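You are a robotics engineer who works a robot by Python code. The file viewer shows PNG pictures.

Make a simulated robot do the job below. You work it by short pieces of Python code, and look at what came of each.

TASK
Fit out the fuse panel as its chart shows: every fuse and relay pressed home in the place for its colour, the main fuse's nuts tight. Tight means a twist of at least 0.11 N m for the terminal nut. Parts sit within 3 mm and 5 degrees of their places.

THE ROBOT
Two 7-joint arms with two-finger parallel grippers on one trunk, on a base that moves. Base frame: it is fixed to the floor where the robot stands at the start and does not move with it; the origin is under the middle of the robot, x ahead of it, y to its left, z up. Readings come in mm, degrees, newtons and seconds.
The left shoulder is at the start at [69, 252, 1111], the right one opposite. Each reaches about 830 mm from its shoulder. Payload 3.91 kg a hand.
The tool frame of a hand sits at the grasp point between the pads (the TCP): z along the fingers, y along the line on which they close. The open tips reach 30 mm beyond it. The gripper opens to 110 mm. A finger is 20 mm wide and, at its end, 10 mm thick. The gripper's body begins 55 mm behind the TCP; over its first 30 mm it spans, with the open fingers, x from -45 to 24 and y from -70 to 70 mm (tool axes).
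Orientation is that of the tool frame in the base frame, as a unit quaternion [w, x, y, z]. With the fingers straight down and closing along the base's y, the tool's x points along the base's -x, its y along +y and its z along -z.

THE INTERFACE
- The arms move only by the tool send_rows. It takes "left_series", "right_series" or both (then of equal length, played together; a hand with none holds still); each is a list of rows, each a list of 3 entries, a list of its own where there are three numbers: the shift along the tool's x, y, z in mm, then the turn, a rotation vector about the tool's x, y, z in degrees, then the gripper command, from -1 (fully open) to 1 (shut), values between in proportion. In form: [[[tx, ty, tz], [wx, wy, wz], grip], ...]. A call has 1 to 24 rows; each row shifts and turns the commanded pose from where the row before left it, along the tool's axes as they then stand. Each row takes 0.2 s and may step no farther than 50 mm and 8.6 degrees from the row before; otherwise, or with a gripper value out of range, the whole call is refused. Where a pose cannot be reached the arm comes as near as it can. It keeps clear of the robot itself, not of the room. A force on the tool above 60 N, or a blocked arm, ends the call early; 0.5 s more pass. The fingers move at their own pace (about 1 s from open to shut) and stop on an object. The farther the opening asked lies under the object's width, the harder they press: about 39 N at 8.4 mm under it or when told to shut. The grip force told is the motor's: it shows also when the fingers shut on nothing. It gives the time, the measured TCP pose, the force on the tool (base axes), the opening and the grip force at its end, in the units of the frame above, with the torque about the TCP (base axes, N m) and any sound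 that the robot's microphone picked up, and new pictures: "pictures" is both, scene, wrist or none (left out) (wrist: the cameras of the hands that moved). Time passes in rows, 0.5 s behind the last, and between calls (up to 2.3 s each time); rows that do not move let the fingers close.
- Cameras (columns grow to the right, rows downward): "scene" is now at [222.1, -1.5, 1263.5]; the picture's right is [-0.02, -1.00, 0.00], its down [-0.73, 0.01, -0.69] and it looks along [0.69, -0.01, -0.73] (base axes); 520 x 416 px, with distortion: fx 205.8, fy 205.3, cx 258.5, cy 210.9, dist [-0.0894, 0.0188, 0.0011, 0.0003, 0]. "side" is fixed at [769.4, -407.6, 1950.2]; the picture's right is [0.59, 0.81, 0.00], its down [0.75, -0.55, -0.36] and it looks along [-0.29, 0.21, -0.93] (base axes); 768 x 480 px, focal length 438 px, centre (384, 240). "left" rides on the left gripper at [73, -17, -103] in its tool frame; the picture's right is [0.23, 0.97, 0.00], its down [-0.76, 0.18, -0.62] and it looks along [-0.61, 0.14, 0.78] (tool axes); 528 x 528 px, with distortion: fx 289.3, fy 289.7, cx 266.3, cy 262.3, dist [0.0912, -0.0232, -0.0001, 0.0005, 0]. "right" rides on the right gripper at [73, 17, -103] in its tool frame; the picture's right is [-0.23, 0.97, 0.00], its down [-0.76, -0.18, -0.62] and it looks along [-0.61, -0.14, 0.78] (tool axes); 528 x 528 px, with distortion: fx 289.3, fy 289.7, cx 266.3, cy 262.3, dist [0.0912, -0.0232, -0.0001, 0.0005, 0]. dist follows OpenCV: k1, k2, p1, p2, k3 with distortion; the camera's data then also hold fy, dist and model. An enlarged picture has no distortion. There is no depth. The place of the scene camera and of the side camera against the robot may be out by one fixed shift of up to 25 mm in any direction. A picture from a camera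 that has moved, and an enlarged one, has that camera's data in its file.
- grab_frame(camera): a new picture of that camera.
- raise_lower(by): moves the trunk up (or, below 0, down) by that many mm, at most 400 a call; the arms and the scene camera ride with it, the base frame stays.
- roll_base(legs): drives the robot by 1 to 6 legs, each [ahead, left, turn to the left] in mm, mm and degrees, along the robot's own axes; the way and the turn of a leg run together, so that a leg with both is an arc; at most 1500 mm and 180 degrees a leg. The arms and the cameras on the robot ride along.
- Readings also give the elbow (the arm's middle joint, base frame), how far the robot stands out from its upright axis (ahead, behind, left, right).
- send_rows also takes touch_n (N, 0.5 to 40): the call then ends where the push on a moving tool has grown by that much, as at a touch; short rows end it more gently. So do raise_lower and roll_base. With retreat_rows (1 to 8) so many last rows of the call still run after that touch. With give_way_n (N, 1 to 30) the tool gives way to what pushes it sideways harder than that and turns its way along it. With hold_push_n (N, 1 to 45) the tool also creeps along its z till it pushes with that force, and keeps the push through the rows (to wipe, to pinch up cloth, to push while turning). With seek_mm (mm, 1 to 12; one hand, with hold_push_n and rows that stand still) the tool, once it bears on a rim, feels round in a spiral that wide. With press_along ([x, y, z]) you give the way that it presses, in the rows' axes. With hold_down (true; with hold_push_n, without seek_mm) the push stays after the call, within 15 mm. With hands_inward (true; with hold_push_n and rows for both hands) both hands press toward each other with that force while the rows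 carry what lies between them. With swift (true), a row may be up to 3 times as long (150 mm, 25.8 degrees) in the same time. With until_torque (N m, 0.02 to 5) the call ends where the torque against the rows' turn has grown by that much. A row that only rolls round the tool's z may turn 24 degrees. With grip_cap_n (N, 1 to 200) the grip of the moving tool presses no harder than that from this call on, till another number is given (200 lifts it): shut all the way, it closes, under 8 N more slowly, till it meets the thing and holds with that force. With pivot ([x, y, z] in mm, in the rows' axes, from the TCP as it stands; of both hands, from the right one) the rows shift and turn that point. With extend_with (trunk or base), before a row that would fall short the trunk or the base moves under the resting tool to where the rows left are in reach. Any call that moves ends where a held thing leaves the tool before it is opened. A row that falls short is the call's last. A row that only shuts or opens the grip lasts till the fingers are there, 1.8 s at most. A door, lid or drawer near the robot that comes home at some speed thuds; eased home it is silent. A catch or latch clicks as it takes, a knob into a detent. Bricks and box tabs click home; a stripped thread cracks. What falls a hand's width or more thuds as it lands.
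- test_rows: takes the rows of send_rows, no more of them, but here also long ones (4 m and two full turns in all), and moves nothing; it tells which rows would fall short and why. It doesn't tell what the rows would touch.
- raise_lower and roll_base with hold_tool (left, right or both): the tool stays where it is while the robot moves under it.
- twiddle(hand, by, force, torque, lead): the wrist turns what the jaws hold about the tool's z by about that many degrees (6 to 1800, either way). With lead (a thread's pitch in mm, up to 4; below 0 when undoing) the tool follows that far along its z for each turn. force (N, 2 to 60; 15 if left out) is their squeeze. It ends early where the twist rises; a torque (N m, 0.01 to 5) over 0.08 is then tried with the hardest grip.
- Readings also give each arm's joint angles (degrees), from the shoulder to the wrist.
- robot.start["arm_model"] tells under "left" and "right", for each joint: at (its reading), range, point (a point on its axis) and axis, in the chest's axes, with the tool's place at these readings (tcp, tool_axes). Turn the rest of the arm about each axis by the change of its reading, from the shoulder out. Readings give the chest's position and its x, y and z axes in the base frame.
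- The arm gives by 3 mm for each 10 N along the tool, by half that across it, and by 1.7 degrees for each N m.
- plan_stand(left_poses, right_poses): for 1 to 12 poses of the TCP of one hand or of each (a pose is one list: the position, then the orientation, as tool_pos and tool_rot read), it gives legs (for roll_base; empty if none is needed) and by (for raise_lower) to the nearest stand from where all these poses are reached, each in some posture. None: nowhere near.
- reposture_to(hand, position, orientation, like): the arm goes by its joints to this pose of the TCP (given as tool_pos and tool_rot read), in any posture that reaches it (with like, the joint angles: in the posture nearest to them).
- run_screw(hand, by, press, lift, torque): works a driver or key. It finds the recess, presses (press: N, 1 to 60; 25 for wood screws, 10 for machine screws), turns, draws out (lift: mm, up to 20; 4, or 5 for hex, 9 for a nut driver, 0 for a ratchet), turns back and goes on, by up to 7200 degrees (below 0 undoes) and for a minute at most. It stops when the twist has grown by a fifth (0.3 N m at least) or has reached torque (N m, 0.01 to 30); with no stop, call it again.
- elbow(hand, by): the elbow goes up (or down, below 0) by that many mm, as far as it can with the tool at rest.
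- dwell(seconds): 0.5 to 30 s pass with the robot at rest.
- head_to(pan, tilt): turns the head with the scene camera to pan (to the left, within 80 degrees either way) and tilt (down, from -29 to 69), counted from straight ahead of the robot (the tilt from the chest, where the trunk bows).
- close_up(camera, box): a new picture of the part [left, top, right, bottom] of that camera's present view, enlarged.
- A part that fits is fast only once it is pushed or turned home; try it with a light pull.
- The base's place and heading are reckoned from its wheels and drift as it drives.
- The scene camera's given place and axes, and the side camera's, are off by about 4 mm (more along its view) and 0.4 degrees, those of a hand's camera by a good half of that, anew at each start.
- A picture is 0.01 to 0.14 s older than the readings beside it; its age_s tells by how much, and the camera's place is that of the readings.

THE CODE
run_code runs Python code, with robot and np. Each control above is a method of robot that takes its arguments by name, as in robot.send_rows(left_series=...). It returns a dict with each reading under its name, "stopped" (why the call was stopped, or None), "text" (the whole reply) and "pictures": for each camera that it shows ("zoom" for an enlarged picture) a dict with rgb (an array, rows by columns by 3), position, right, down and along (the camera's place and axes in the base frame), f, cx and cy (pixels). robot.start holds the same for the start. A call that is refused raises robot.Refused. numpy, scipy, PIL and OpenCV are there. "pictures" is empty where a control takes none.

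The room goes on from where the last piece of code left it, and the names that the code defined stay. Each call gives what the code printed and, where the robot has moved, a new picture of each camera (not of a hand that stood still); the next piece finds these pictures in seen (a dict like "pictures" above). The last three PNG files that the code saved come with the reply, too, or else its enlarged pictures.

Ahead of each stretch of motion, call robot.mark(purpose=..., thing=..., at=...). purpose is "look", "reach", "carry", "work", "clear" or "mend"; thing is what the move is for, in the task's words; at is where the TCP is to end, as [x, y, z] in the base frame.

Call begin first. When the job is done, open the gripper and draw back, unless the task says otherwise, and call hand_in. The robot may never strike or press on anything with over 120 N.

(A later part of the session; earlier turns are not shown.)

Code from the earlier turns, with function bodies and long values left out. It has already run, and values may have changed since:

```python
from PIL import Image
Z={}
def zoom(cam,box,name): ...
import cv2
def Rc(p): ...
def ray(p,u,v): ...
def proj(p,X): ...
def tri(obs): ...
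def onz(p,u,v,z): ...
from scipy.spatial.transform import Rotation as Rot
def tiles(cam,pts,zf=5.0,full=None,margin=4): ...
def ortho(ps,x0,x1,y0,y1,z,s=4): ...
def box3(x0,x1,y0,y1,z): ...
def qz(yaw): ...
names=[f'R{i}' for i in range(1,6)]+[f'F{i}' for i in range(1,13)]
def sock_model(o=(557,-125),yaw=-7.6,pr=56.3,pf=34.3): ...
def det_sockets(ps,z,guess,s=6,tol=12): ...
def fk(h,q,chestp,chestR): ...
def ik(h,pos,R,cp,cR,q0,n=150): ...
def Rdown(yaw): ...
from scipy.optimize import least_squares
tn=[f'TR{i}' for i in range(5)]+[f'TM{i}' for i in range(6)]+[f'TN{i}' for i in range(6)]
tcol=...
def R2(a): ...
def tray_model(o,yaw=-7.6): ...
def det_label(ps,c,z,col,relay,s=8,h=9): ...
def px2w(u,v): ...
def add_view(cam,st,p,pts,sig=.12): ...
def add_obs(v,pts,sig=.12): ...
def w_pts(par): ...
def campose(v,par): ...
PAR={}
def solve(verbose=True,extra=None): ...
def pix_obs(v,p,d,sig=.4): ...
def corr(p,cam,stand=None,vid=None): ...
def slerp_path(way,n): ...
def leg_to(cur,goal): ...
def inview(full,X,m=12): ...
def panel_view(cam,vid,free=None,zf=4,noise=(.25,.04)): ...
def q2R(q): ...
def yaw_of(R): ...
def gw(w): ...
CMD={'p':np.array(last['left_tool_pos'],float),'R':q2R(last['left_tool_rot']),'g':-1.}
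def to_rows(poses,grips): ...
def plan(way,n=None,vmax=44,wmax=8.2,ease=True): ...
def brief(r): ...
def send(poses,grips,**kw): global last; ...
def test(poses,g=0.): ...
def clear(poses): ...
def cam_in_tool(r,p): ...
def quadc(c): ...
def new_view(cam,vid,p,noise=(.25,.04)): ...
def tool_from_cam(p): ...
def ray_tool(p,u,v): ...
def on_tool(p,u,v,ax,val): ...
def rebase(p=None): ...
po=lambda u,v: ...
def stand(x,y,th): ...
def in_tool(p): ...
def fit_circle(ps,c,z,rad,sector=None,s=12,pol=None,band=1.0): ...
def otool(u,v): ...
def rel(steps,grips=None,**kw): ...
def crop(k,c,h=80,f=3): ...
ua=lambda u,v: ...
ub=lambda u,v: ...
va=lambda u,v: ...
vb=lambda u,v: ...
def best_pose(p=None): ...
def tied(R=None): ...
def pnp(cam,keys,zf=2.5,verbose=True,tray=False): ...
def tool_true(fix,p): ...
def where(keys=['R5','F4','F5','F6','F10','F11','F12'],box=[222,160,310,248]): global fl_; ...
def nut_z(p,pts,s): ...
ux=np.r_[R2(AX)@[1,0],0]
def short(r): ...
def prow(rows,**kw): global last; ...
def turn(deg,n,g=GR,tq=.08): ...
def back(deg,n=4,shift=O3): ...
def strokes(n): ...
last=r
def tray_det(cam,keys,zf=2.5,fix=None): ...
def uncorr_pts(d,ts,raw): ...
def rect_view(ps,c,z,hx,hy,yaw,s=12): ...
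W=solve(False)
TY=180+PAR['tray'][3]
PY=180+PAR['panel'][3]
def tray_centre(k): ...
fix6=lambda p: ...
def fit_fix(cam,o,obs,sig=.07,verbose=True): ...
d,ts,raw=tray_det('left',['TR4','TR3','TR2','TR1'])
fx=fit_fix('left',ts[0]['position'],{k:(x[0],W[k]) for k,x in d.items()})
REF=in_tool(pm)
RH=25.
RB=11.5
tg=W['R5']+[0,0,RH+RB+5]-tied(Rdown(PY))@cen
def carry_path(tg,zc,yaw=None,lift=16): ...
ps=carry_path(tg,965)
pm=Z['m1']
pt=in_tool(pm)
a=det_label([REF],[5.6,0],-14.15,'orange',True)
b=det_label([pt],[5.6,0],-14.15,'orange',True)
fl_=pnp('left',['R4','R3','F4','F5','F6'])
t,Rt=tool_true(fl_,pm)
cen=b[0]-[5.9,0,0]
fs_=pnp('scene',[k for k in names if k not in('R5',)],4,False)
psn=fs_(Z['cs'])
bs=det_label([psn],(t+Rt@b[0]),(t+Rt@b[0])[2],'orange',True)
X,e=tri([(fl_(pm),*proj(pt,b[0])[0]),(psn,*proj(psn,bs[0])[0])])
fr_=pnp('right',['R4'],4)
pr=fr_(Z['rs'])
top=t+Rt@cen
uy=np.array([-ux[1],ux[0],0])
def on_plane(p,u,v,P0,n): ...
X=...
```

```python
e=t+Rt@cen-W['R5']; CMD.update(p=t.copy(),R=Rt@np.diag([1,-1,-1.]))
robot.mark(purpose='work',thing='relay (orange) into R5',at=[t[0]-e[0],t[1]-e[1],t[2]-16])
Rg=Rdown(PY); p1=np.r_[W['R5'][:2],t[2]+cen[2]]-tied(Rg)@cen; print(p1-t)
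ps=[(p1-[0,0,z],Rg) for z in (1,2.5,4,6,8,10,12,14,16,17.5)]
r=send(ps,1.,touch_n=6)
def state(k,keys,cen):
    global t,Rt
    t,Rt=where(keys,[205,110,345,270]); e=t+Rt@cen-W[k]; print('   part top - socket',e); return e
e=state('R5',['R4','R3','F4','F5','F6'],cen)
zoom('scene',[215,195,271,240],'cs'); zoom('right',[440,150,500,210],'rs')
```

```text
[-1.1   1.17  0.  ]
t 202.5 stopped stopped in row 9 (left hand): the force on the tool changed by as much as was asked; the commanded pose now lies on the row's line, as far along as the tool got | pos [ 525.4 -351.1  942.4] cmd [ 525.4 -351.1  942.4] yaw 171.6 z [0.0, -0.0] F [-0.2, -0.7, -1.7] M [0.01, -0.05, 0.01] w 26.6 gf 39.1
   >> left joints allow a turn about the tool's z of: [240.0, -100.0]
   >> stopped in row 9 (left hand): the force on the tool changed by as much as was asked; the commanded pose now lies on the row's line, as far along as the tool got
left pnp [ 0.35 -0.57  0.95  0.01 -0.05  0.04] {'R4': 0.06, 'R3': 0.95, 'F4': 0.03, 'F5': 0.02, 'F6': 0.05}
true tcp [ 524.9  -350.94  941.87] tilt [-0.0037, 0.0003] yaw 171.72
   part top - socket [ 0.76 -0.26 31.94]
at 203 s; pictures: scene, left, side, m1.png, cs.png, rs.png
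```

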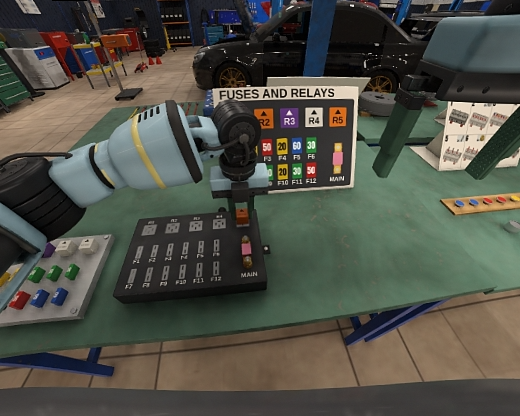

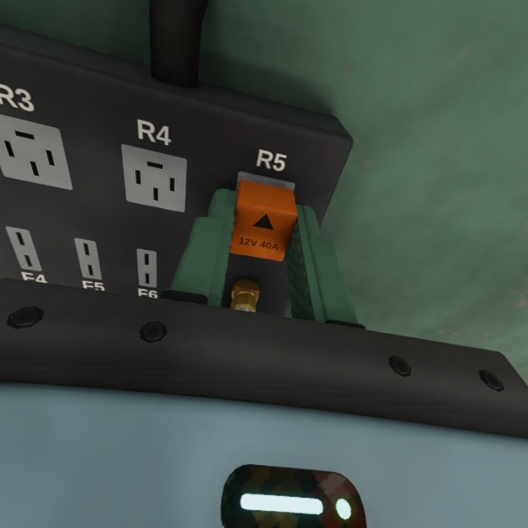

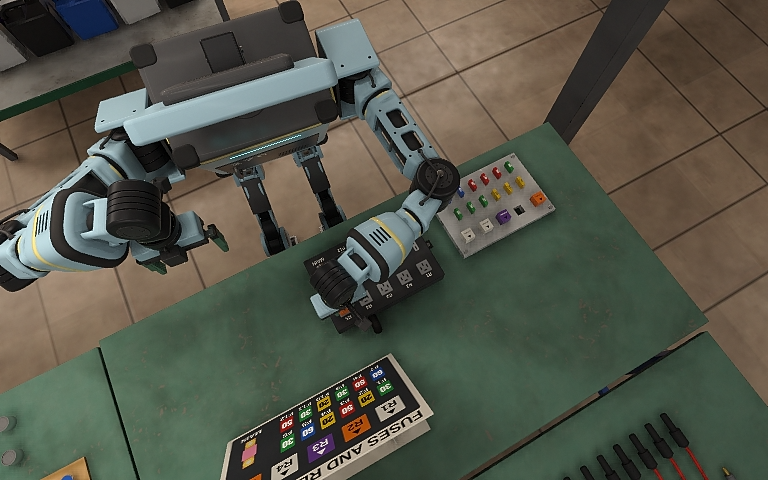

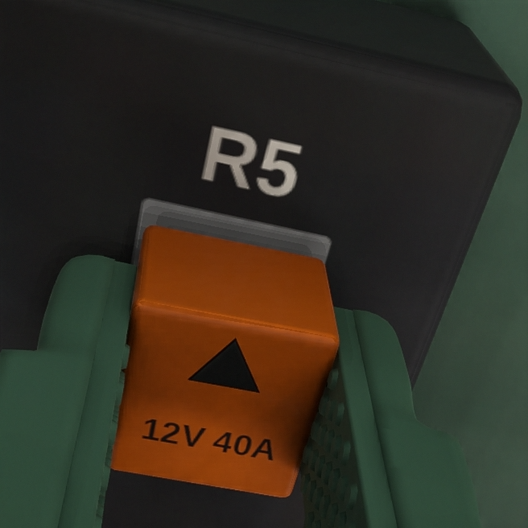

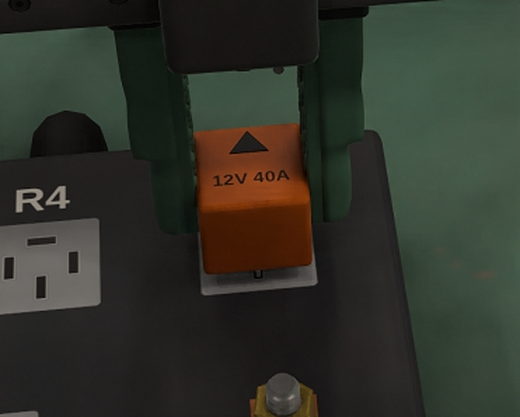

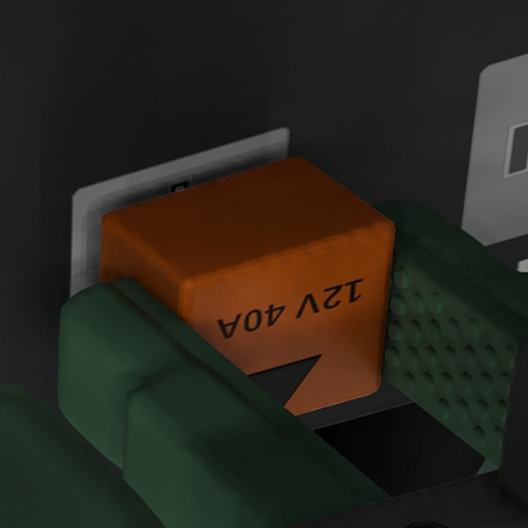

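```python
CMD.update(p=t.copy())
r=rel([(-.5,.1,-2),(-.5,.1,-4.5),(-.5,.1,-7),(-.5,.1,-9.5),(-.5,.1,-11.5),(-.5,.1,-13)])
e=state('R5',['R4','F4','F5','F6'],cen)
print(det_label([in_tool(Z['m1'])],[5.6,0],-14.15,'orange',True))
zoom('scene',[215,195,271,240],'cs'); zoom('right',[440,150,500,210],'rs')
```

```text
t 204.1 stopped None | pos [ 524.8 -349.8  936.2] cmd [ 524.4  -350.84  928.87] yaw 171.6 z [0.01, -0.003] F [2.2, 0.0, 12.0] M [0.05, -0.14, 0.01] w 26.6 gf 38.8
   >> left joints allow a turn about the tool's z of: [240.0, -100.0]
   >> heard: snap
left pnp [-0.34 -0.17 -0.7   0.01  0.01  0.02] {'R4': 0.01, 'F5': 0.03, 'F6': 0.04}
true tcp [ 524.53 -350.81  936.1 ] tilt [-0.0096, 0.0028] yaw 171.72
   part top - socket [ 0.48 -0.16 26.17]
(array([  5.11,  -0.24, -14.15]), np.float64(38.10512971698113))
at 204 s; pictures: scene, left, side, m1.png, cs.png, rs.png
```

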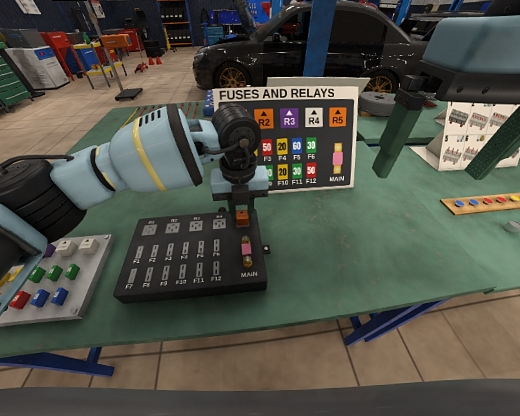

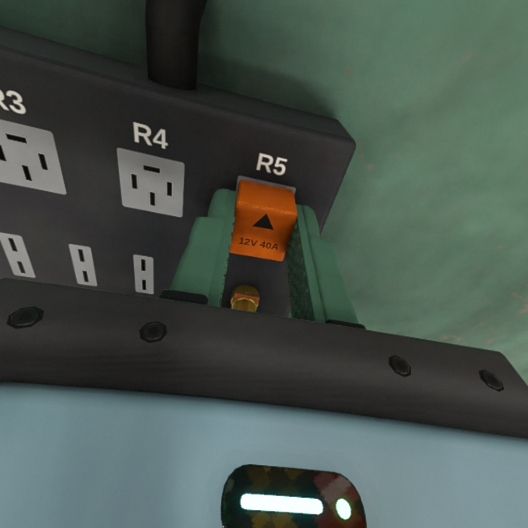

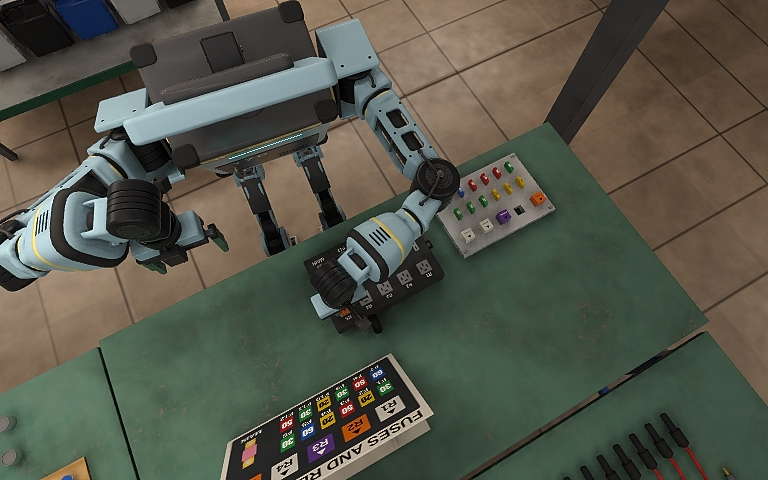

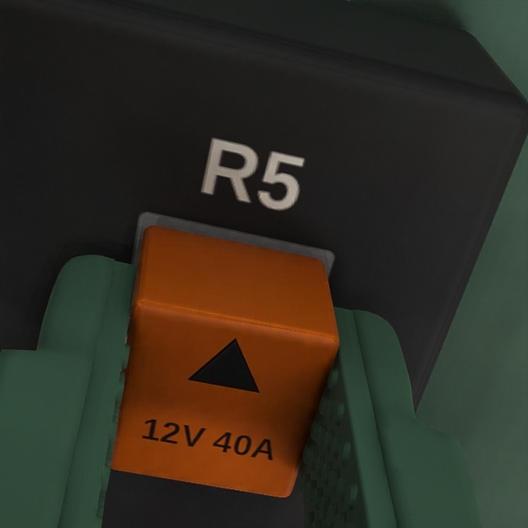

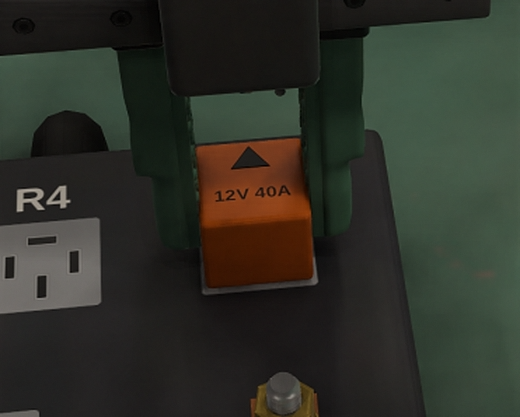

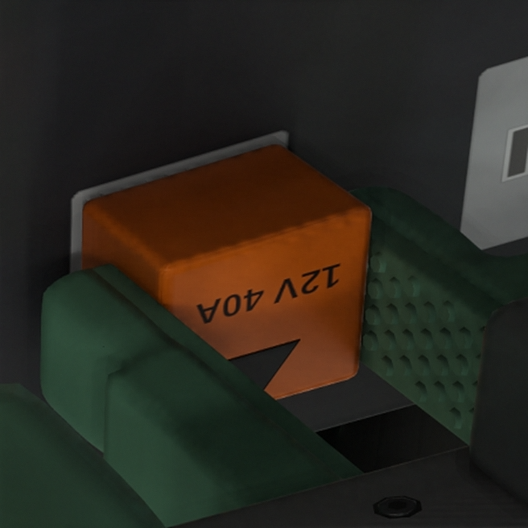

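```python
r=rel([(0,0,-3),(0,0,-5.5)])
e=state('R5',['R4','F4','F5','F6'],cen)
print(det_label([in_tool(Z['m1'])],[5.6,0],-14.15,'orange',True))
zoom('scene',[215,195,271,240],'cs'); zoom('right',[440,150,500,210],'rs')
fs_=pnp('scene',[k for k in names if k not in('R5',)],4,False); psn=fs_(Z['cs'])
def tri_relay(psn,pl,g):
    a=det_label([pl],g,g[2],'orange',True); b=det_label([psn],g,g[2],'orange',True)
    return tri([(pl,*proj(pl,a[0])[0]),(psn,*proj(psn,b[0])[0])])
X,er=tri_relay(psn,fl_(Z['m1']),W['R5']+5.9*ux+[0,0,26]); print(X-5.9*ux-W['R5'],er)
```

```text
t 204.7 stopped None | pos [ 524.8 -349.6  935.9] cmd [ 524.4  -350.84  923.37] yaw 171.9 z [0.008, -0.007] F [3.0, 2.2, 23.1] M [0.02, 0.03, -0.01] w 26.6 gf 38.9
   >> left joints allow a turn about the tool's z of: [240.0, -100.0]
left pnp [-0.23  0.3  -0.56  0.01 -0.   -0.01] {'R4': 0.01, 'F5': 0.02, 'F6': 0.02}
true tcp [ 524.51 -350.61  935.65] tilt [-0.0084, 0.0061] yaw 171.75
   part top - socket [ 0.44 -0.01 25.72]
(array([  5.1 ,  -0.22, -14.15]), np.float64(38.13630363036304))
[ 0.59  0.   26.04] [0.01 0.01]
at 205 s; pictures: scene, side, m1.png, cs.png, rs.png
```

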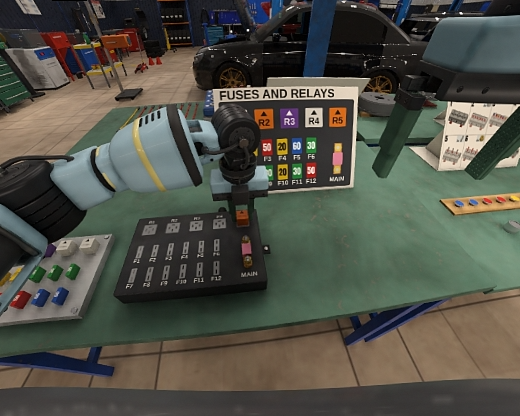

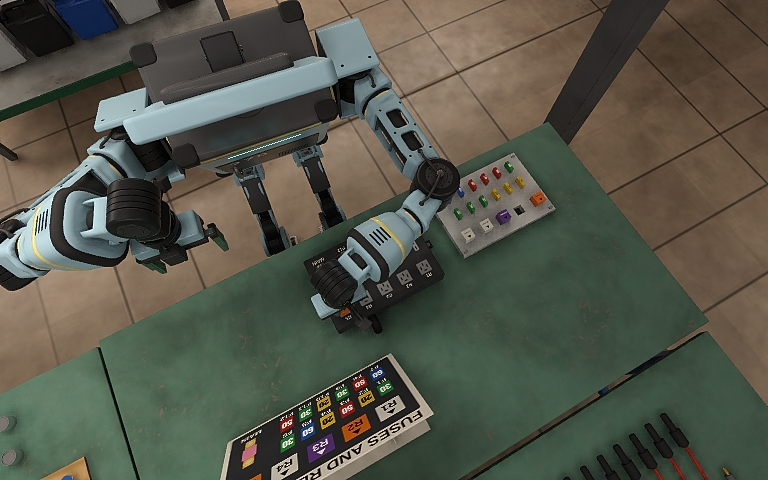

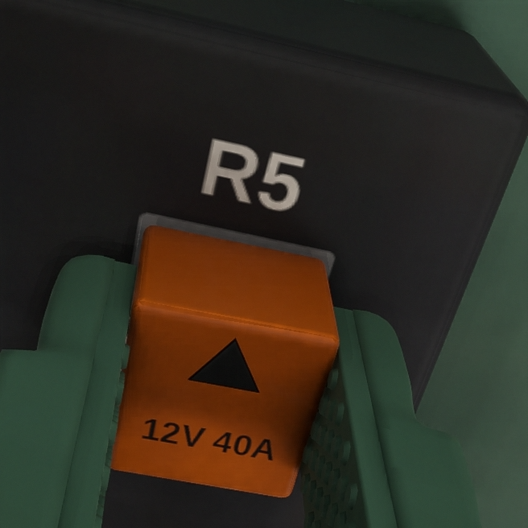

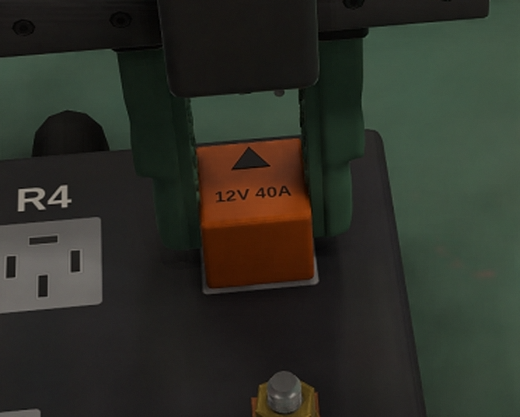

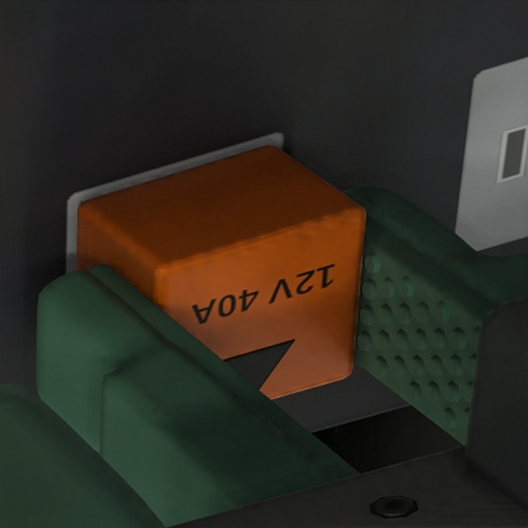

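```python
r=rel([(0,0,6),(0,0,12),(0,0,14.6),(0,0,14.6),(0,0,14.6)])
print(r.get('left_mean force'))
e=state('R5',['R4','F4','F5','F6'],cen)
```

```text
t 205.8 stopped None | pos [ 525.1 -349.7  935.9] cmd [ 524.4  -350.84  937.97] yaw 171.9 z [0.004, -0.002] F [2.4, 0.3, -6.9] M [-0.05, -0.16, -0.05] w 26.6 gf 39.0
   >> left joints allow a turn about the tool's z of: [240.0, -100.0]
[2.45, 0.13, -6.31]
left pnp [ 1.32 -0.31  0.33  0.04  0.02 -0.04] {'R4': 0.02, 'F5': 0.02, 'F6': 0.02}
true tcp [ 524.84 -350.71  935.65] tilt [-0.0013, 0.0027] yaw 171.78
   part top - socket [ 0.66 -0.06 25.72]
at 206 s; pictures: scene, side, m1.png
```

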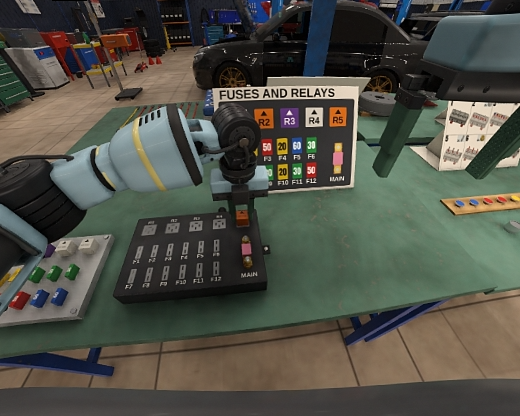

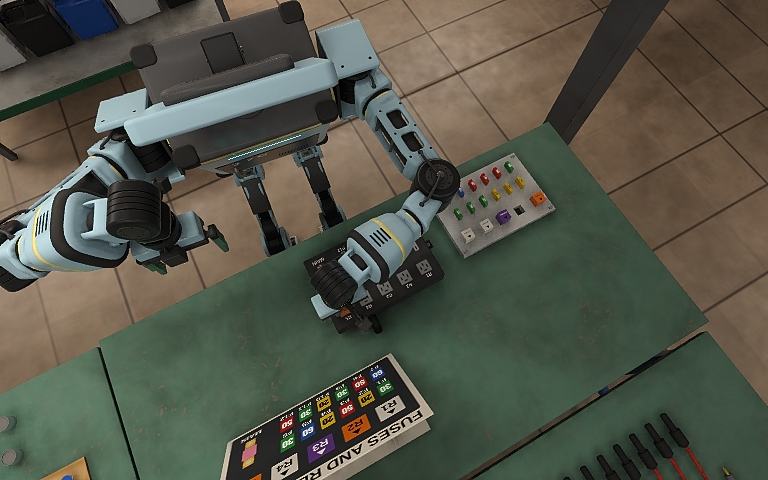

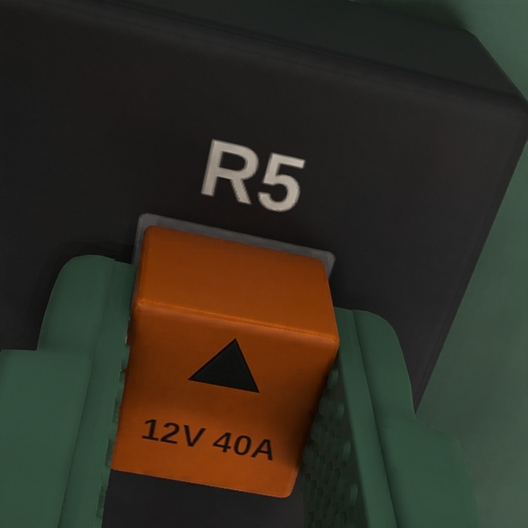

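```python
FIT={'R5':(t+Rt@(cen+[5.9,0,0]),'orange')}
left_in_tray=[k for k in tn if k!='TR3']
def pick_path(tg,zc,yaw,rise=22):
    p0=CMD['p'].copy(); y0=yaw_of(CMD['R']); u=(tg-p0)[:2]; L=np.linalg.norm(u); u=u/L
    out=[(p0+[0,0,z],CMD['R']) for z in (8,rise)]
    keep=dict(CMD); CMD['p']=out[-1][0]
    mid=plan([((*(p0[:2]+u*min(25,.15*L)),zc),y0),((*(p0[:2]+u*.55*L),zc),y0),((*(tg[:2]-u*min(22,.15*L)),tg[2]+40),yaw),((*tg[:2],tg[2]+25),yaw)])
    CMD.update(keep); return out+mid+[(tg+[0,0,z],Rdown(yaw)) for z in (17,8,2,0,0)]
def goto_pick(k,place):
    relay=k[1]=='R'; c=tray_centre(k); tg=np.r_[c[:2],c[2]+(14 if relay else 15)]
    w0=last['left_grip_width']+10; w1=39 if relay else 20
    ps=pick_path(tg,966,TY); n=len(ps)
    gs=[gw(w0)]*3+list(np.linspace(gw(w0),gw(w1),5))+[gw(w1)]*(n-8)
    robot.mark(purpose='reach',thing=f"{'relay' if relay else 'fuse'} ({tcol[k]}) for {place}",at=tg.tolist())
    rows=[(CMD['p'].copy(),CMD['R'])]+ps+[ps[-1]]; gs=[gw(w0)]+gs+[1.]
    assert len(rows)<=24,len(rows)
    return send(rows,gs)
c=tray_centre('TM0'); print([p.round().tolist() for p,_ in pick_path(np.r_[c[:2],905.4],966,TY)])
r=goto_pick('TM0','F6')
print(best_pose()[2])
pm=zoom('left',[215,150,315,262],'m1'); zoom('scene',[40,240,110,300],'cs')
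```

```text
[[524.0, -351.0, 946.0], [524.0, -351.0, 960.0], [523.0, -334.0, 965.0], [520.0, -300.0, 966.0], [516.0, -258.0, 966.0], [513.0, -216.0, 966.0], [509.0, -174.0, 966.0], [505.0, -132.0, 966.0], [502.0, -89.0, 964.0], [498.0, -47.0, 959.0], [494.0, -6.0, 952.0], [491.0, 26.0, 941.0], [490.0, 40.0, 930.0], [490.0, 40.0, 922.0], [490.0, 40.0, 913.0], [490.0, 40.0, 907.0], [490.0, 40.0, 905.0], [490.0, 40.0, 905.0]]
t 211.3 stopped None | pos [488.8  40.5 906.5] cmd [490.21  39.85 905.4 ] yaw 172.1 z [0.0, -0.0] F [-0.2, 0.4, -0.3] M [0.0, -0.05, -0.02] w 7.8 gf 39.2
   >> left joints allow a turn about the tool's z of: [210.0, -120.0]
[[488.63  40.36 906.58]
 [488.8   40.5  906.5 ]
 [489.22  39.37 905.15]]
at 211 s; pictures: scene, left, side, m1.png, cs.png
```

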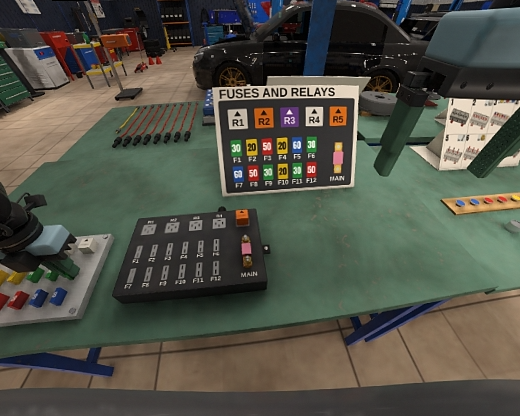

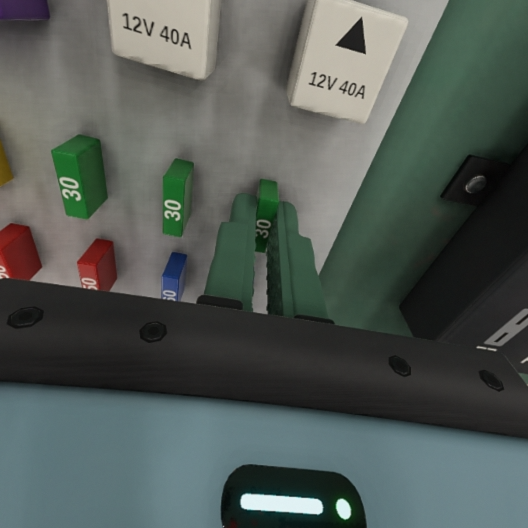

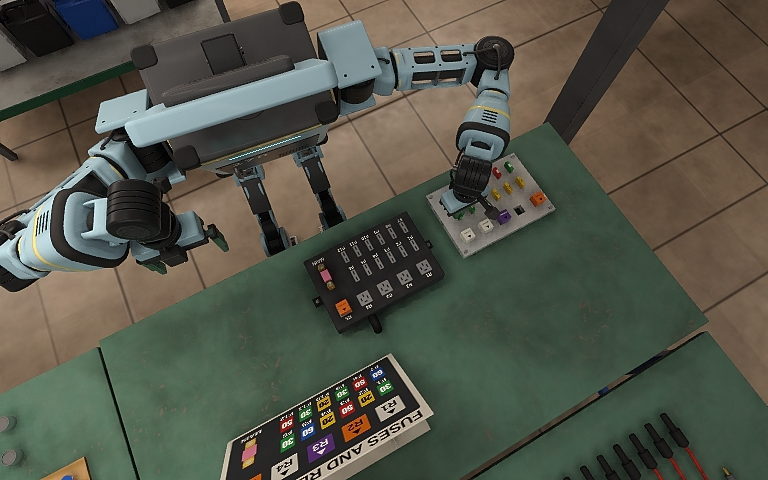

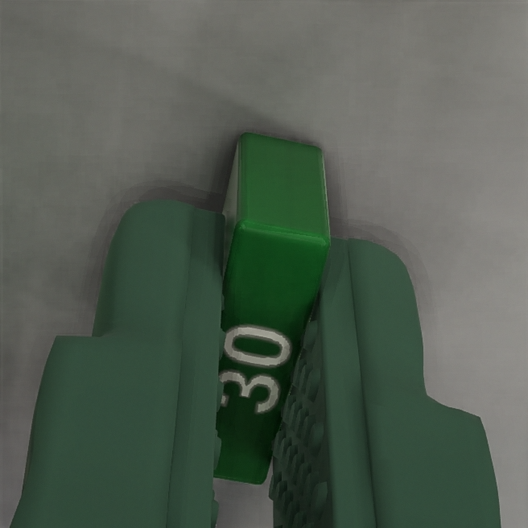

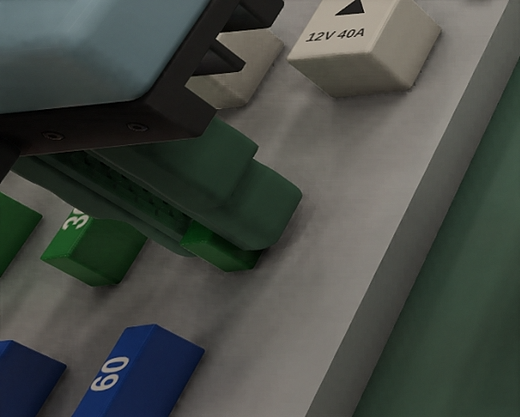

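```python
left_in_tray.remove('TM0')
d,ts,raw=tray_det('left',['TR0','TM1','TM2']); print({k:((x[0]-W[k]).round(2).tolist(),round(x[1])) for k,x in d.items()})
fx=fit_fix('left',ts[0]['position'],{k:(x[0],W[k]) for k,x in d.items()})
t,Rt=tool_true(fx,pm); cen=Rt.T@(W['TM0']-t); print(t,cen,Rt[:,2],np.degrees(np.arctan2(Rt[1,0],Rt[0,0])))
pt=in_tool(pm)
A=ortho([pt],-20,30,-12,12,cen[2],14)
B=rect_view([fx(p) for p in raw],W['TM1']+5*ux,W['TM1'][2],25,12,PAR['tray'][3],14)
Image.fromarray(np.hstack([A,B])).save('a.png')
```

```text
{'TR0': ([0.42, 0.25, 0.0], 38), 'TM1': ([-0.32, 0.89, 0.0], 37), 'TM2': ([-0.25, 1.28, 0.0], 37)}
   left pnp [-0.43 -0.52 -1.2  -0.01 -0.01 -0.03] {'TR0': 0.02, 'TM1': 0.02, 'TM2': 0.01}
[488.21  39.86 905.37] [  1.98   0.23 -14.97] [-0. -0.  1.] -7.827165653274122
at 211 s; pictures: a.png
```

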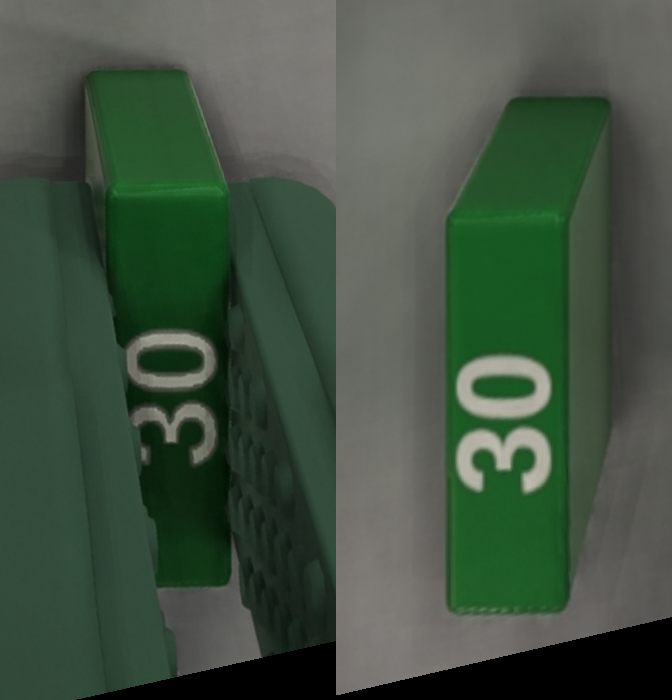

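```python
def silhouettes(pt,relay,z0):
    s=20; im=ortho([pt],-22,32,-12,12,z0,s).astype(np.float32); im=cv2.GaussianBlur(im,(0,0),1.5)
    X=32-(np.arange(im.shape[0])+.5)/s; col=lambda y:int((12-y)*s)
    def edge(y0,y1,xin,xa,xb):
        pr=im[:,col(y1):col(y0)].mean(1); i0=np.argmin(abs(X-xin)); ref=pr[i0-10:i0+10].mean(0)
        g=np.linalg.norm(np.gradient(pr,axis=0),axis=1); m=(X>min(xa,xb))&(X<max(xa,xb))
        idx=np.where(m)[0]; pk=[i for i in idx if g[i]>=g[i-1] and g[i]>g[i+1] and g[i]>.45*g[idx].max()]
        i=min(pk,key=lambda i:abs(X[i]-xin)); w=g[i-3:i+4]; return float((w*X[i-3:i+4]).sum()/w.sum())
    if relay: return edge(-6,6,-9,-10.5,-19),edge(-3,9,18,19,28)
    return edge(-3.3,-.8,-8,-10,-19),edge(0,4,19,20,29)
Xc,Zc=pt['position'][0],pt['position'][2]
def sil_model(xc,zt,L,H,z0): return np.array([Xc+(xc-L-Xc)*(Zc-z0)/(Zc-zt),Xc+(xc+L-Xc)*(Zc-z0)/(Zc-zt+H)])
DIM={}
for relay,p,xc,zt in [(False,pt,2.35,cen[2]),(True,REF,-.8,-14.1)]:
    m=silhouettes(p,relay,-15.); f=least_squares(lambda x:sil_model(xc,zt,x[0],x[1],-15.)-m,[14,22]); DIM[relay]=f.x; print(m,f.x)
def inhand(pt,relay,zprior,sz):
    m=np.array(silhouettes(pt,relay,-15.)); L,H=DIM[relay]
    f0=least_squares(lambda x:sil_model(x[0],x[1],L,H,-15.)-m,[0,-15.])
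    f=least_squares(lambda x:np.r_[(sil_model(x[0],x[1],L,H,-15.)-m)/.1,(x[1]-zprior)/sz],[0,-15.])
    print('   in hand: silhouettes alone',f0.x,'with prior %.2f'%zprior,f.x); return np.array([f.x[0],-.1 if not relay else -.22,f.x[1]])
cen=inhand(pt,False,cen[2],.25); REFP=pt
FH,FB=21.6,12.7
def upd_cmd(t,Rt,gp=.7,gr=.4):
    R=Rt@np.diag([1,-1,-1.]); dr=Rot.from_matrix(R@CMD['R'].T).as_rotvec()
    print('   true - commanded',t-CMD['p'],np.degrees(dr)); CMD.update(p=CMD['p']+gp*(t-CMD['p']),R=Rot.from_rotvec(gr*dr).as_matrix()@CMD['R'])
upd_cmd(t,Rt)
tg=W['F6']+[0,0,FH+FB+4.5]-tied(Rdown(PY))@cen; print(tg)
ps=carry_path(tg,964,lift=18); print(len(ps))
robot.mark(purpose='carry',thing='fuse (green 30) to F6',at=[tg[0],tg[1],tg[2]-FB-4.5])
r=send(ps,1.)
pm=zoom('left',[215,150,315,262],'m1'); zoom('scene',[190,215,246,260],'cs'); zoom('right',[468,80,528,140],'rs')
```

```text
(-11.961079152096318, 24.990531120382215) [14.29 20.5 ]
(-15.173998428470403, 22.817649508898988) [13.69 24.14]
   in hand: silhouettes alone [  2.35 -14.97] with prior -14.97 [  2.35 -14.97]
   true - commanded [-1.99  0.01 -0.03] [ 0.12 -0.01  0.28]
[ 468.45 -280.24  949.54]
13
t 214.4 stopped None | pos [ 470.  -280.2  949.7] cmd [ 468.45 -280.24  949.54] yaw 171.9 z [-0.002, -0.006] F [0.1, 0.5, -0.2] M [-0.01, 0.0, 0.03] w 7.8 gf 38.9
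   >> left joints allow a turn about the tool's z of: [250.0, -80.0]
at 214 s; pictures: scene, left, side, m1.png, cs.png, rs.png
```

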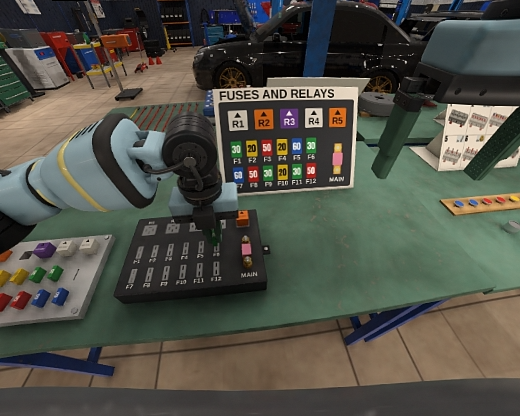

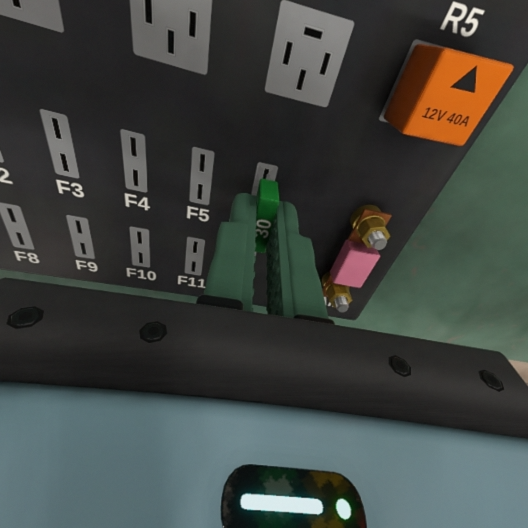

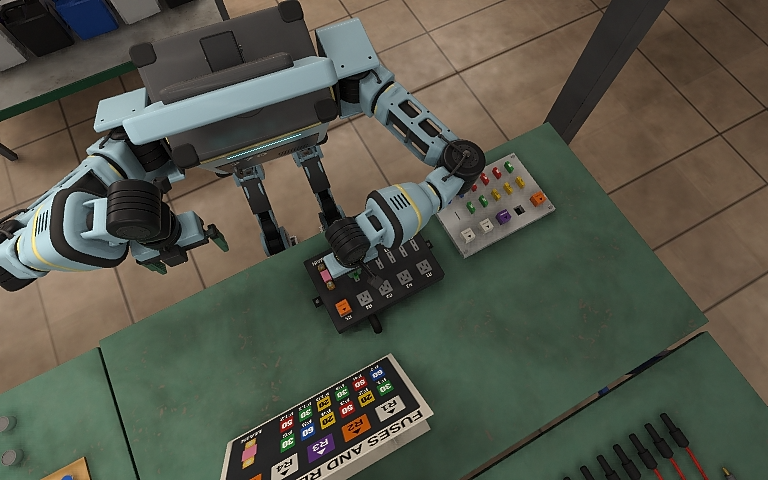

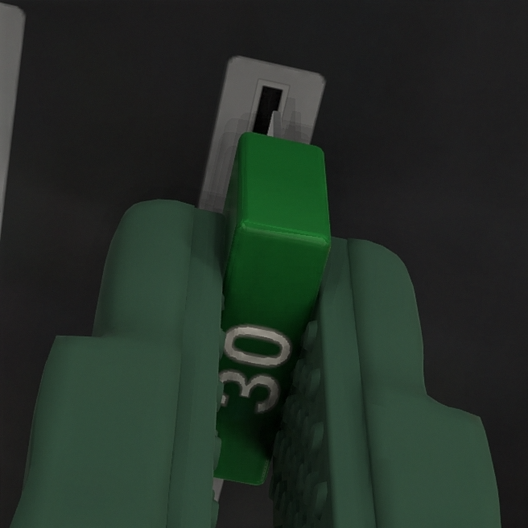

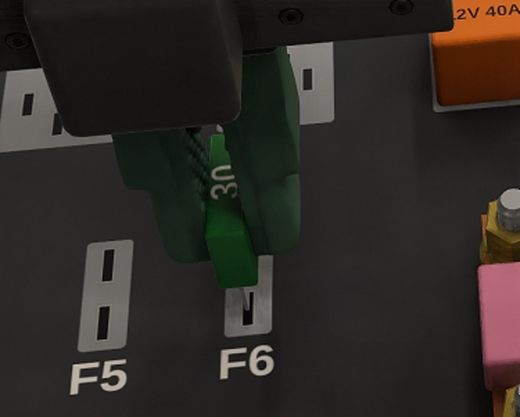

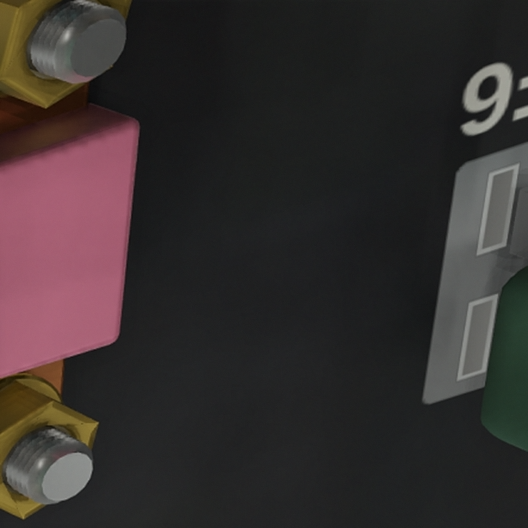

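```python
def vis_left(cf,X,relay):
    uv=proj(cf,X); rail=np.interp(uv[:,0],[0,130,264,400,528],[278,290,314,338,368])
    poly=np.array([(160,297),(190,212),(212,182),(240,176),(300,182),(320,203),(340,238),(366,330)] if relay else [(192,302),(213,218),(228,188),(255,176),(282,178),(302,198),(317,235),(338,324)],np.float32)
    ins=np.array([cv2.pointPolygonTest(poly,(float(a),float(b)),False)>=0 for a,b in uv])
    return bool(np.all((uv[:,0]>3)&(uv[:,0]<525)&(uv[:,1]>3)&(uv[:,1]<rail-3)&~ins))
def corners(c,hx,hy): return np.array([c+a*hx*ux+b*hy*uy for a in(-1,0,1) for b in(-1,1)])
def hidden(cf,X,k):
    "is a point hidden behind a fitted part?"
    o=cf['position']
    for j in FIT:
        if j==k: continue
        hx,hy,h=(14.5,14.5,26.5) if j[0]=='R' else (15,5,22.5)
        for x in X:
            P=x+np.linspace(0,1,14)[:,None]*(o-x)*(W[j][2]+h-x[2])/(o[2]-x[2])-W[j]
            if x[2]<W[j][2]+h-1 and np.any((abs(P@ux)<hx)&(abs(P@uy)<hy)): return True
    return False
def locate(target,relay,verbose=True):
    full=robot.grab_frame(camera='left')['pictures']['left']; cf=corr(full,'left')
    so=[k for k in names if k not in FIT and k!=target]
    so=[k for k in so if vis_left(cf,corners(W[k],16.5,16.5 if k[0]=='R' else 7),relay) and not hidden(cf,corners(W[k],16.5,16.5 if k[0]=='R' else 7),k)]
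    fi=[k for k in FIT if k!=target and vis_left(cf,corners(FIT[k][0],8,7),relay)]
    pts=np.vstack([corners(W[k],19,19) for k in so]+[corners(FIT[k][0],13,11) for k in fi]) if so+fi else None
    obs={}; ts=[corr(p,'left') for p in tiles('left',pts,2.6,full)] if pts is not None else [cf]
    if so:
        for k,x in det_sockets(ts,W['R1'][2],{k:W[k][:2] for k in so},tol=5).items(): obs[k]=(x[0],W[k])
    for k in fi:
        x=det_label(ts,FIT[k][0],FIT[k][0][2],FIT[k][1],k[0]=='R')
        if x is not None: obs[k+'p']=(x[0],FIT[k][0])
    fx=fit_fix('left',ts[0]['position'],obs,verbose=verbose); t,Rt=tool_true(fx,full)
    return t,Rt,fx
def slip(p0,p1,cen,relay):
    hy=(-9,9) if relay else (-3.6,.8)
    A,B=[ortho([p],cen[0]-12,cen[0]+18,hy[0],hy[1],cen[2],16).astype(np.float32).mean(2) for p in (p0,p1)]
    A,B=[x-cv2.GaussianBlur(x,(0,0),10) for x in (A,B)]
    m=cv2.matchTemplate(B,A[48:-48,8:-8],cv2.TM_CCOEFF_NORMED); i,j=np.unravel_index(m.argmax(),m.shape); return np.array([(48-i)/16,(8-j)/16]),float(m.max())
t,Rt,fx=locate('F6',False); pt=in_tool(pm); print('slip',slip(REFP,pt,cen,False))
e=t+Rt@cen-W['F6']; print(t,e,Rt[:,2],np.degrees(np.arctan2(Rt[1,0],Rt[0,0])),'blade tips',t+Rt@(cen-[0,0,FH+FB])-W['F6'])
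pl=fx(pm); top=t+Rt@cen
X=on_plane(pl,276,111,top+12.2*ux,ux); print('far blade tip',(X-W['F6'])@uy,X[2]-top[2])
fs_=pnp('scene',[k for k in names if k not in('R5','R4','R3','F6')],4,False); psn=fs_(Z['cs'])
for nm,u,off in [('near top',(227,232),-14.3),('near bottom',(238,287),-14.3),('blade tip',(248,312),-12.2)]:
    X=on_plane(psn,*u,top+off*ux,ux); print(nm,(X-W['F6'])@uy,X[2]-top[2])
nt=proj(pt,[[-11.96,0,-15]])[0]; X,er=tri([(pl,*nt),(psn,227,231)]); print('near top edge',(X-top)@ux,(X-top)@uy,X[2]-top[2],er)
Image.fromarray(rect_view([fx(zoom('left',[160,130,250,220],'tmp'))],W['F5'],W['F5'][2],20,10,PAR['panel'][3],16)).save('b.png')
```

```text
left pnp [ 0.21 -0.12  0.75 -0.02  0.05 -0.01] {'F3': 0.05, 'F4': 0.01, 'F5': 0.03, 'F9': 0.03, 'F10': 0.03}
slip (array([0., 0.]), 0.980965793132782)
[ 469.32 -280.56  950.35] [ 0.82 -0.39 39.6 ] [0. 0. 1.] -8.200269088563395 blade tips [ 0.69 -0.55  5.3 ]
far blade tip -0.25052002426703535 -32.75061549143095
near top -0.7246945914838486 -0.9127244155147309
near bottom -0.03653224297062618 -22.391678144352795
blade tip -0.3644820427825474 -36.003442863889745
near top edge -14.504343221261474 -0.22365657048052517 -0.3476216350446748 [0.32 0.32]
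at 214 s; pictures: tmp.png, b.png
```

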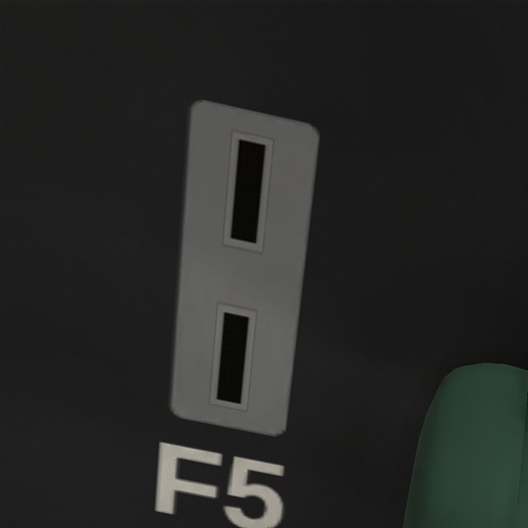

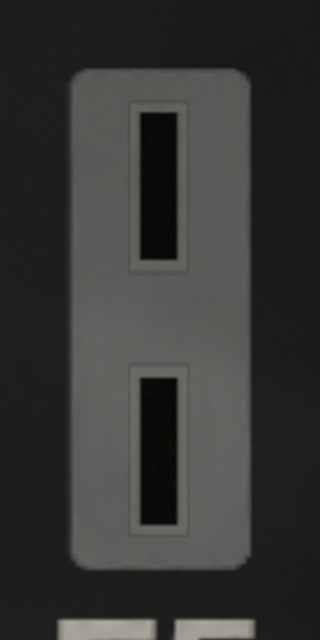

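```python
print('true - commanded',t-CMD['p'],np.degrees(Rot.from_matrix(Rt@np.diag([1,-1,-1.])@CMD['R'].T).as_rotvec()))
eb=t+Rt@(cen-[0,0,FH+FB])-W['F6']; d=-eb[:2]*1.15
robot.mark(purpose='work',thing='fuse (green 30) into F6',at=[t[0]+d[0],t[1]+d[1],t[2]-18])
keep=dict(CMD)
r=rel([(d[0],d[1],-z) for z in (1,3,5,7,9,11,13,15,17,19,21)],touch_n=5)
t,Rt,fx=locate('F6',False); print('top',t+Rt@cen-W['F6'],Rt[:,2])
pm=zoom('left',[215,150,315,262],'m1'); zoom('scene',[190,215,246,260],'cs')
```

```text
true - commanded [ 0.88 -0.32  0.81] [-0.27  0.21 -0.1 ]
t 216.3 stopped stopped in row 7 (left hand): the force on the tool changed by as much as was asked; the commanded pose now lies on the row's line, as far along as the tool got | pos [ 469.  -279.5  940.7] cmd [ 469.  -279.5  940.7] yaw 171.7 z [0.007, -0.009] F [2.5, -1.1, -1.3] M [-0.09, -0.16, 0.0] w 7.8 gf 39.9
   >> left joints allow a turn about the tool's z of: [250.0, -90.0]
   >> stopped in row 7 (left hand): the force on the tool changed by as much as was asked; the commanded pose now lies on the row's line, as far along as the tool got
   left pnp [-0.31 -0.19 -0.05 -0.04  0.06  0.03] {'F3': 0.06, 'F4': 0.01, 'F5': 0.04, 'F9': 0.04, 'F10': 0.03}
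top [ 0.25  0.38 30.9 ] [-0.01  0.01  1.  ]
at 216 s; pictures: scene, left, side, m1.png, cs.png
```

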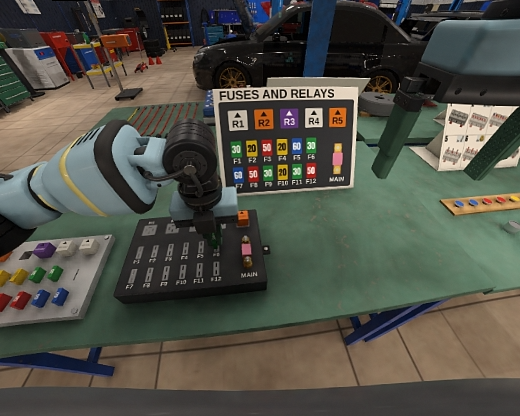

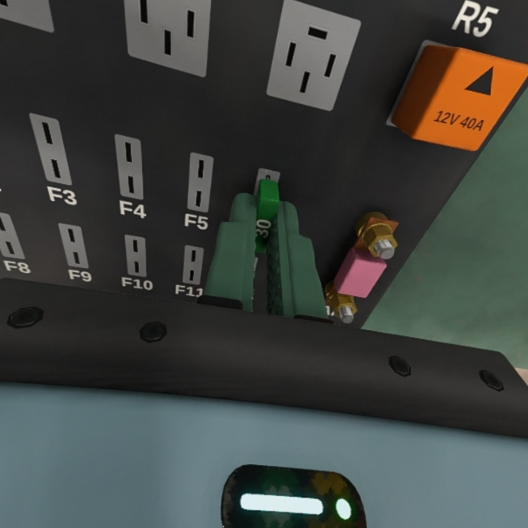

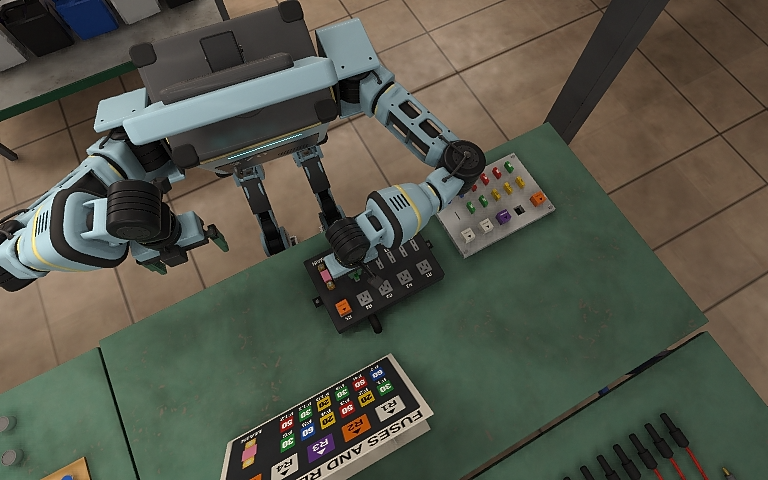

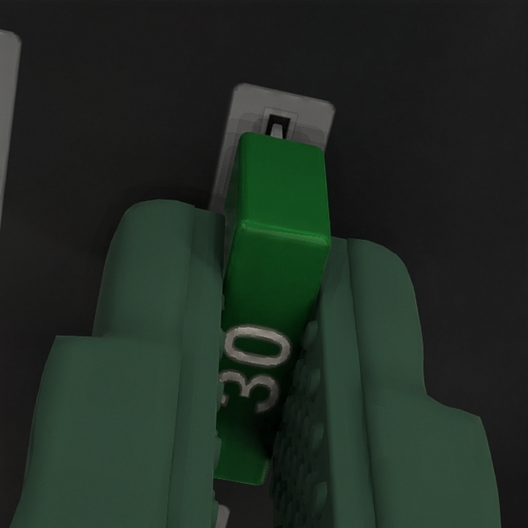

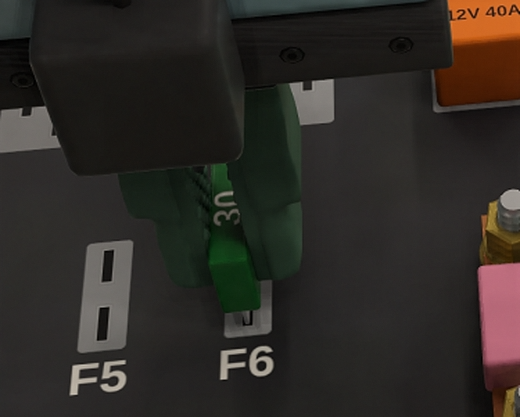

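```python
def heard(r): return [l for l in r['text'].split('\n') if l.startswith('heard')]
CMD.update(p=t.copy(),R=keep['R'])
r=rel([(.35,-.15,-z) for z in (2.5,5.5,8.5,11.5,14,16.5)],touch_n=30)
t,Rt,fx=locate('F6',False); e1=t+Rt@cen-W['F6']; print('top',e1,Rt[:,2],slip(REFP,in_tool(zoom('left',[215,150,315,262],'m1')),cen,False))
zoom('scene',[190,215,246,260],'cs')
if heard(r):
    up=t[2]-CMD['p'][2]+1.8
    r=rel([(0,0,up*.6),(0,0,up),(0,0,up),(0,0,up)]); print(r.get('left_mean force'))
    t,Rt,fx=locate('F6',False); print('top',t+Rt@cen-W['F6'],Rt[:,2])
```

```text
t 217.9 stopped None | pos [ 469.3 -279.   932. ] cmd [ 468.93 -279.88  925.12] yaw 171.7 z [0.009, -0.009] F [2.9, 1.4, 14.8] M [0.04, -0.06, -0.01] w 7.7 gf 38.9
   >> left joints allow a turn about the tool's z of: [250.0, -90.0]
   >> heard: snap
   left pnp [ 0.11  0.38 -0.46 -0.04  0.02  0.01] {'F3': 0.06, 'F4': 0.01, 'F5': 0.05, 'F9': 0.03, 'F10': 0.02}
top [ 0.27  0.33 22.12] [-0.01  0.01  1.  ] (array([0., 0.]), 0.9794870018959045)
t 218.7 stopped None | pos [ 469.6 -279.1  932. ] cmd [ 468.93 -279.88  934.64] yaw 171.9 z [0.004, -0.006] F [3.1, -1.9, -6.6] M [-0.07, -0.12, -0.03] w 7.7 gf 38.8
   >> left joints allow a turn about the tool's z of: [250.0, -80.0]
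[2.72, -1.29, -5.23]
   left pnp [ 1.03  0.47  1.31 -0.01  0.05 -0.  ] {'F3': 0.07, 'F4': 0.02, 'F5': 0.05, 'F9': 0.03, 'F10': 0.04}
top [ 0.42  0.29 22.  ] [-0.    0.01  1.  ]
at 219 s; pictures: scene, left, side, m1.png, cs.png
```

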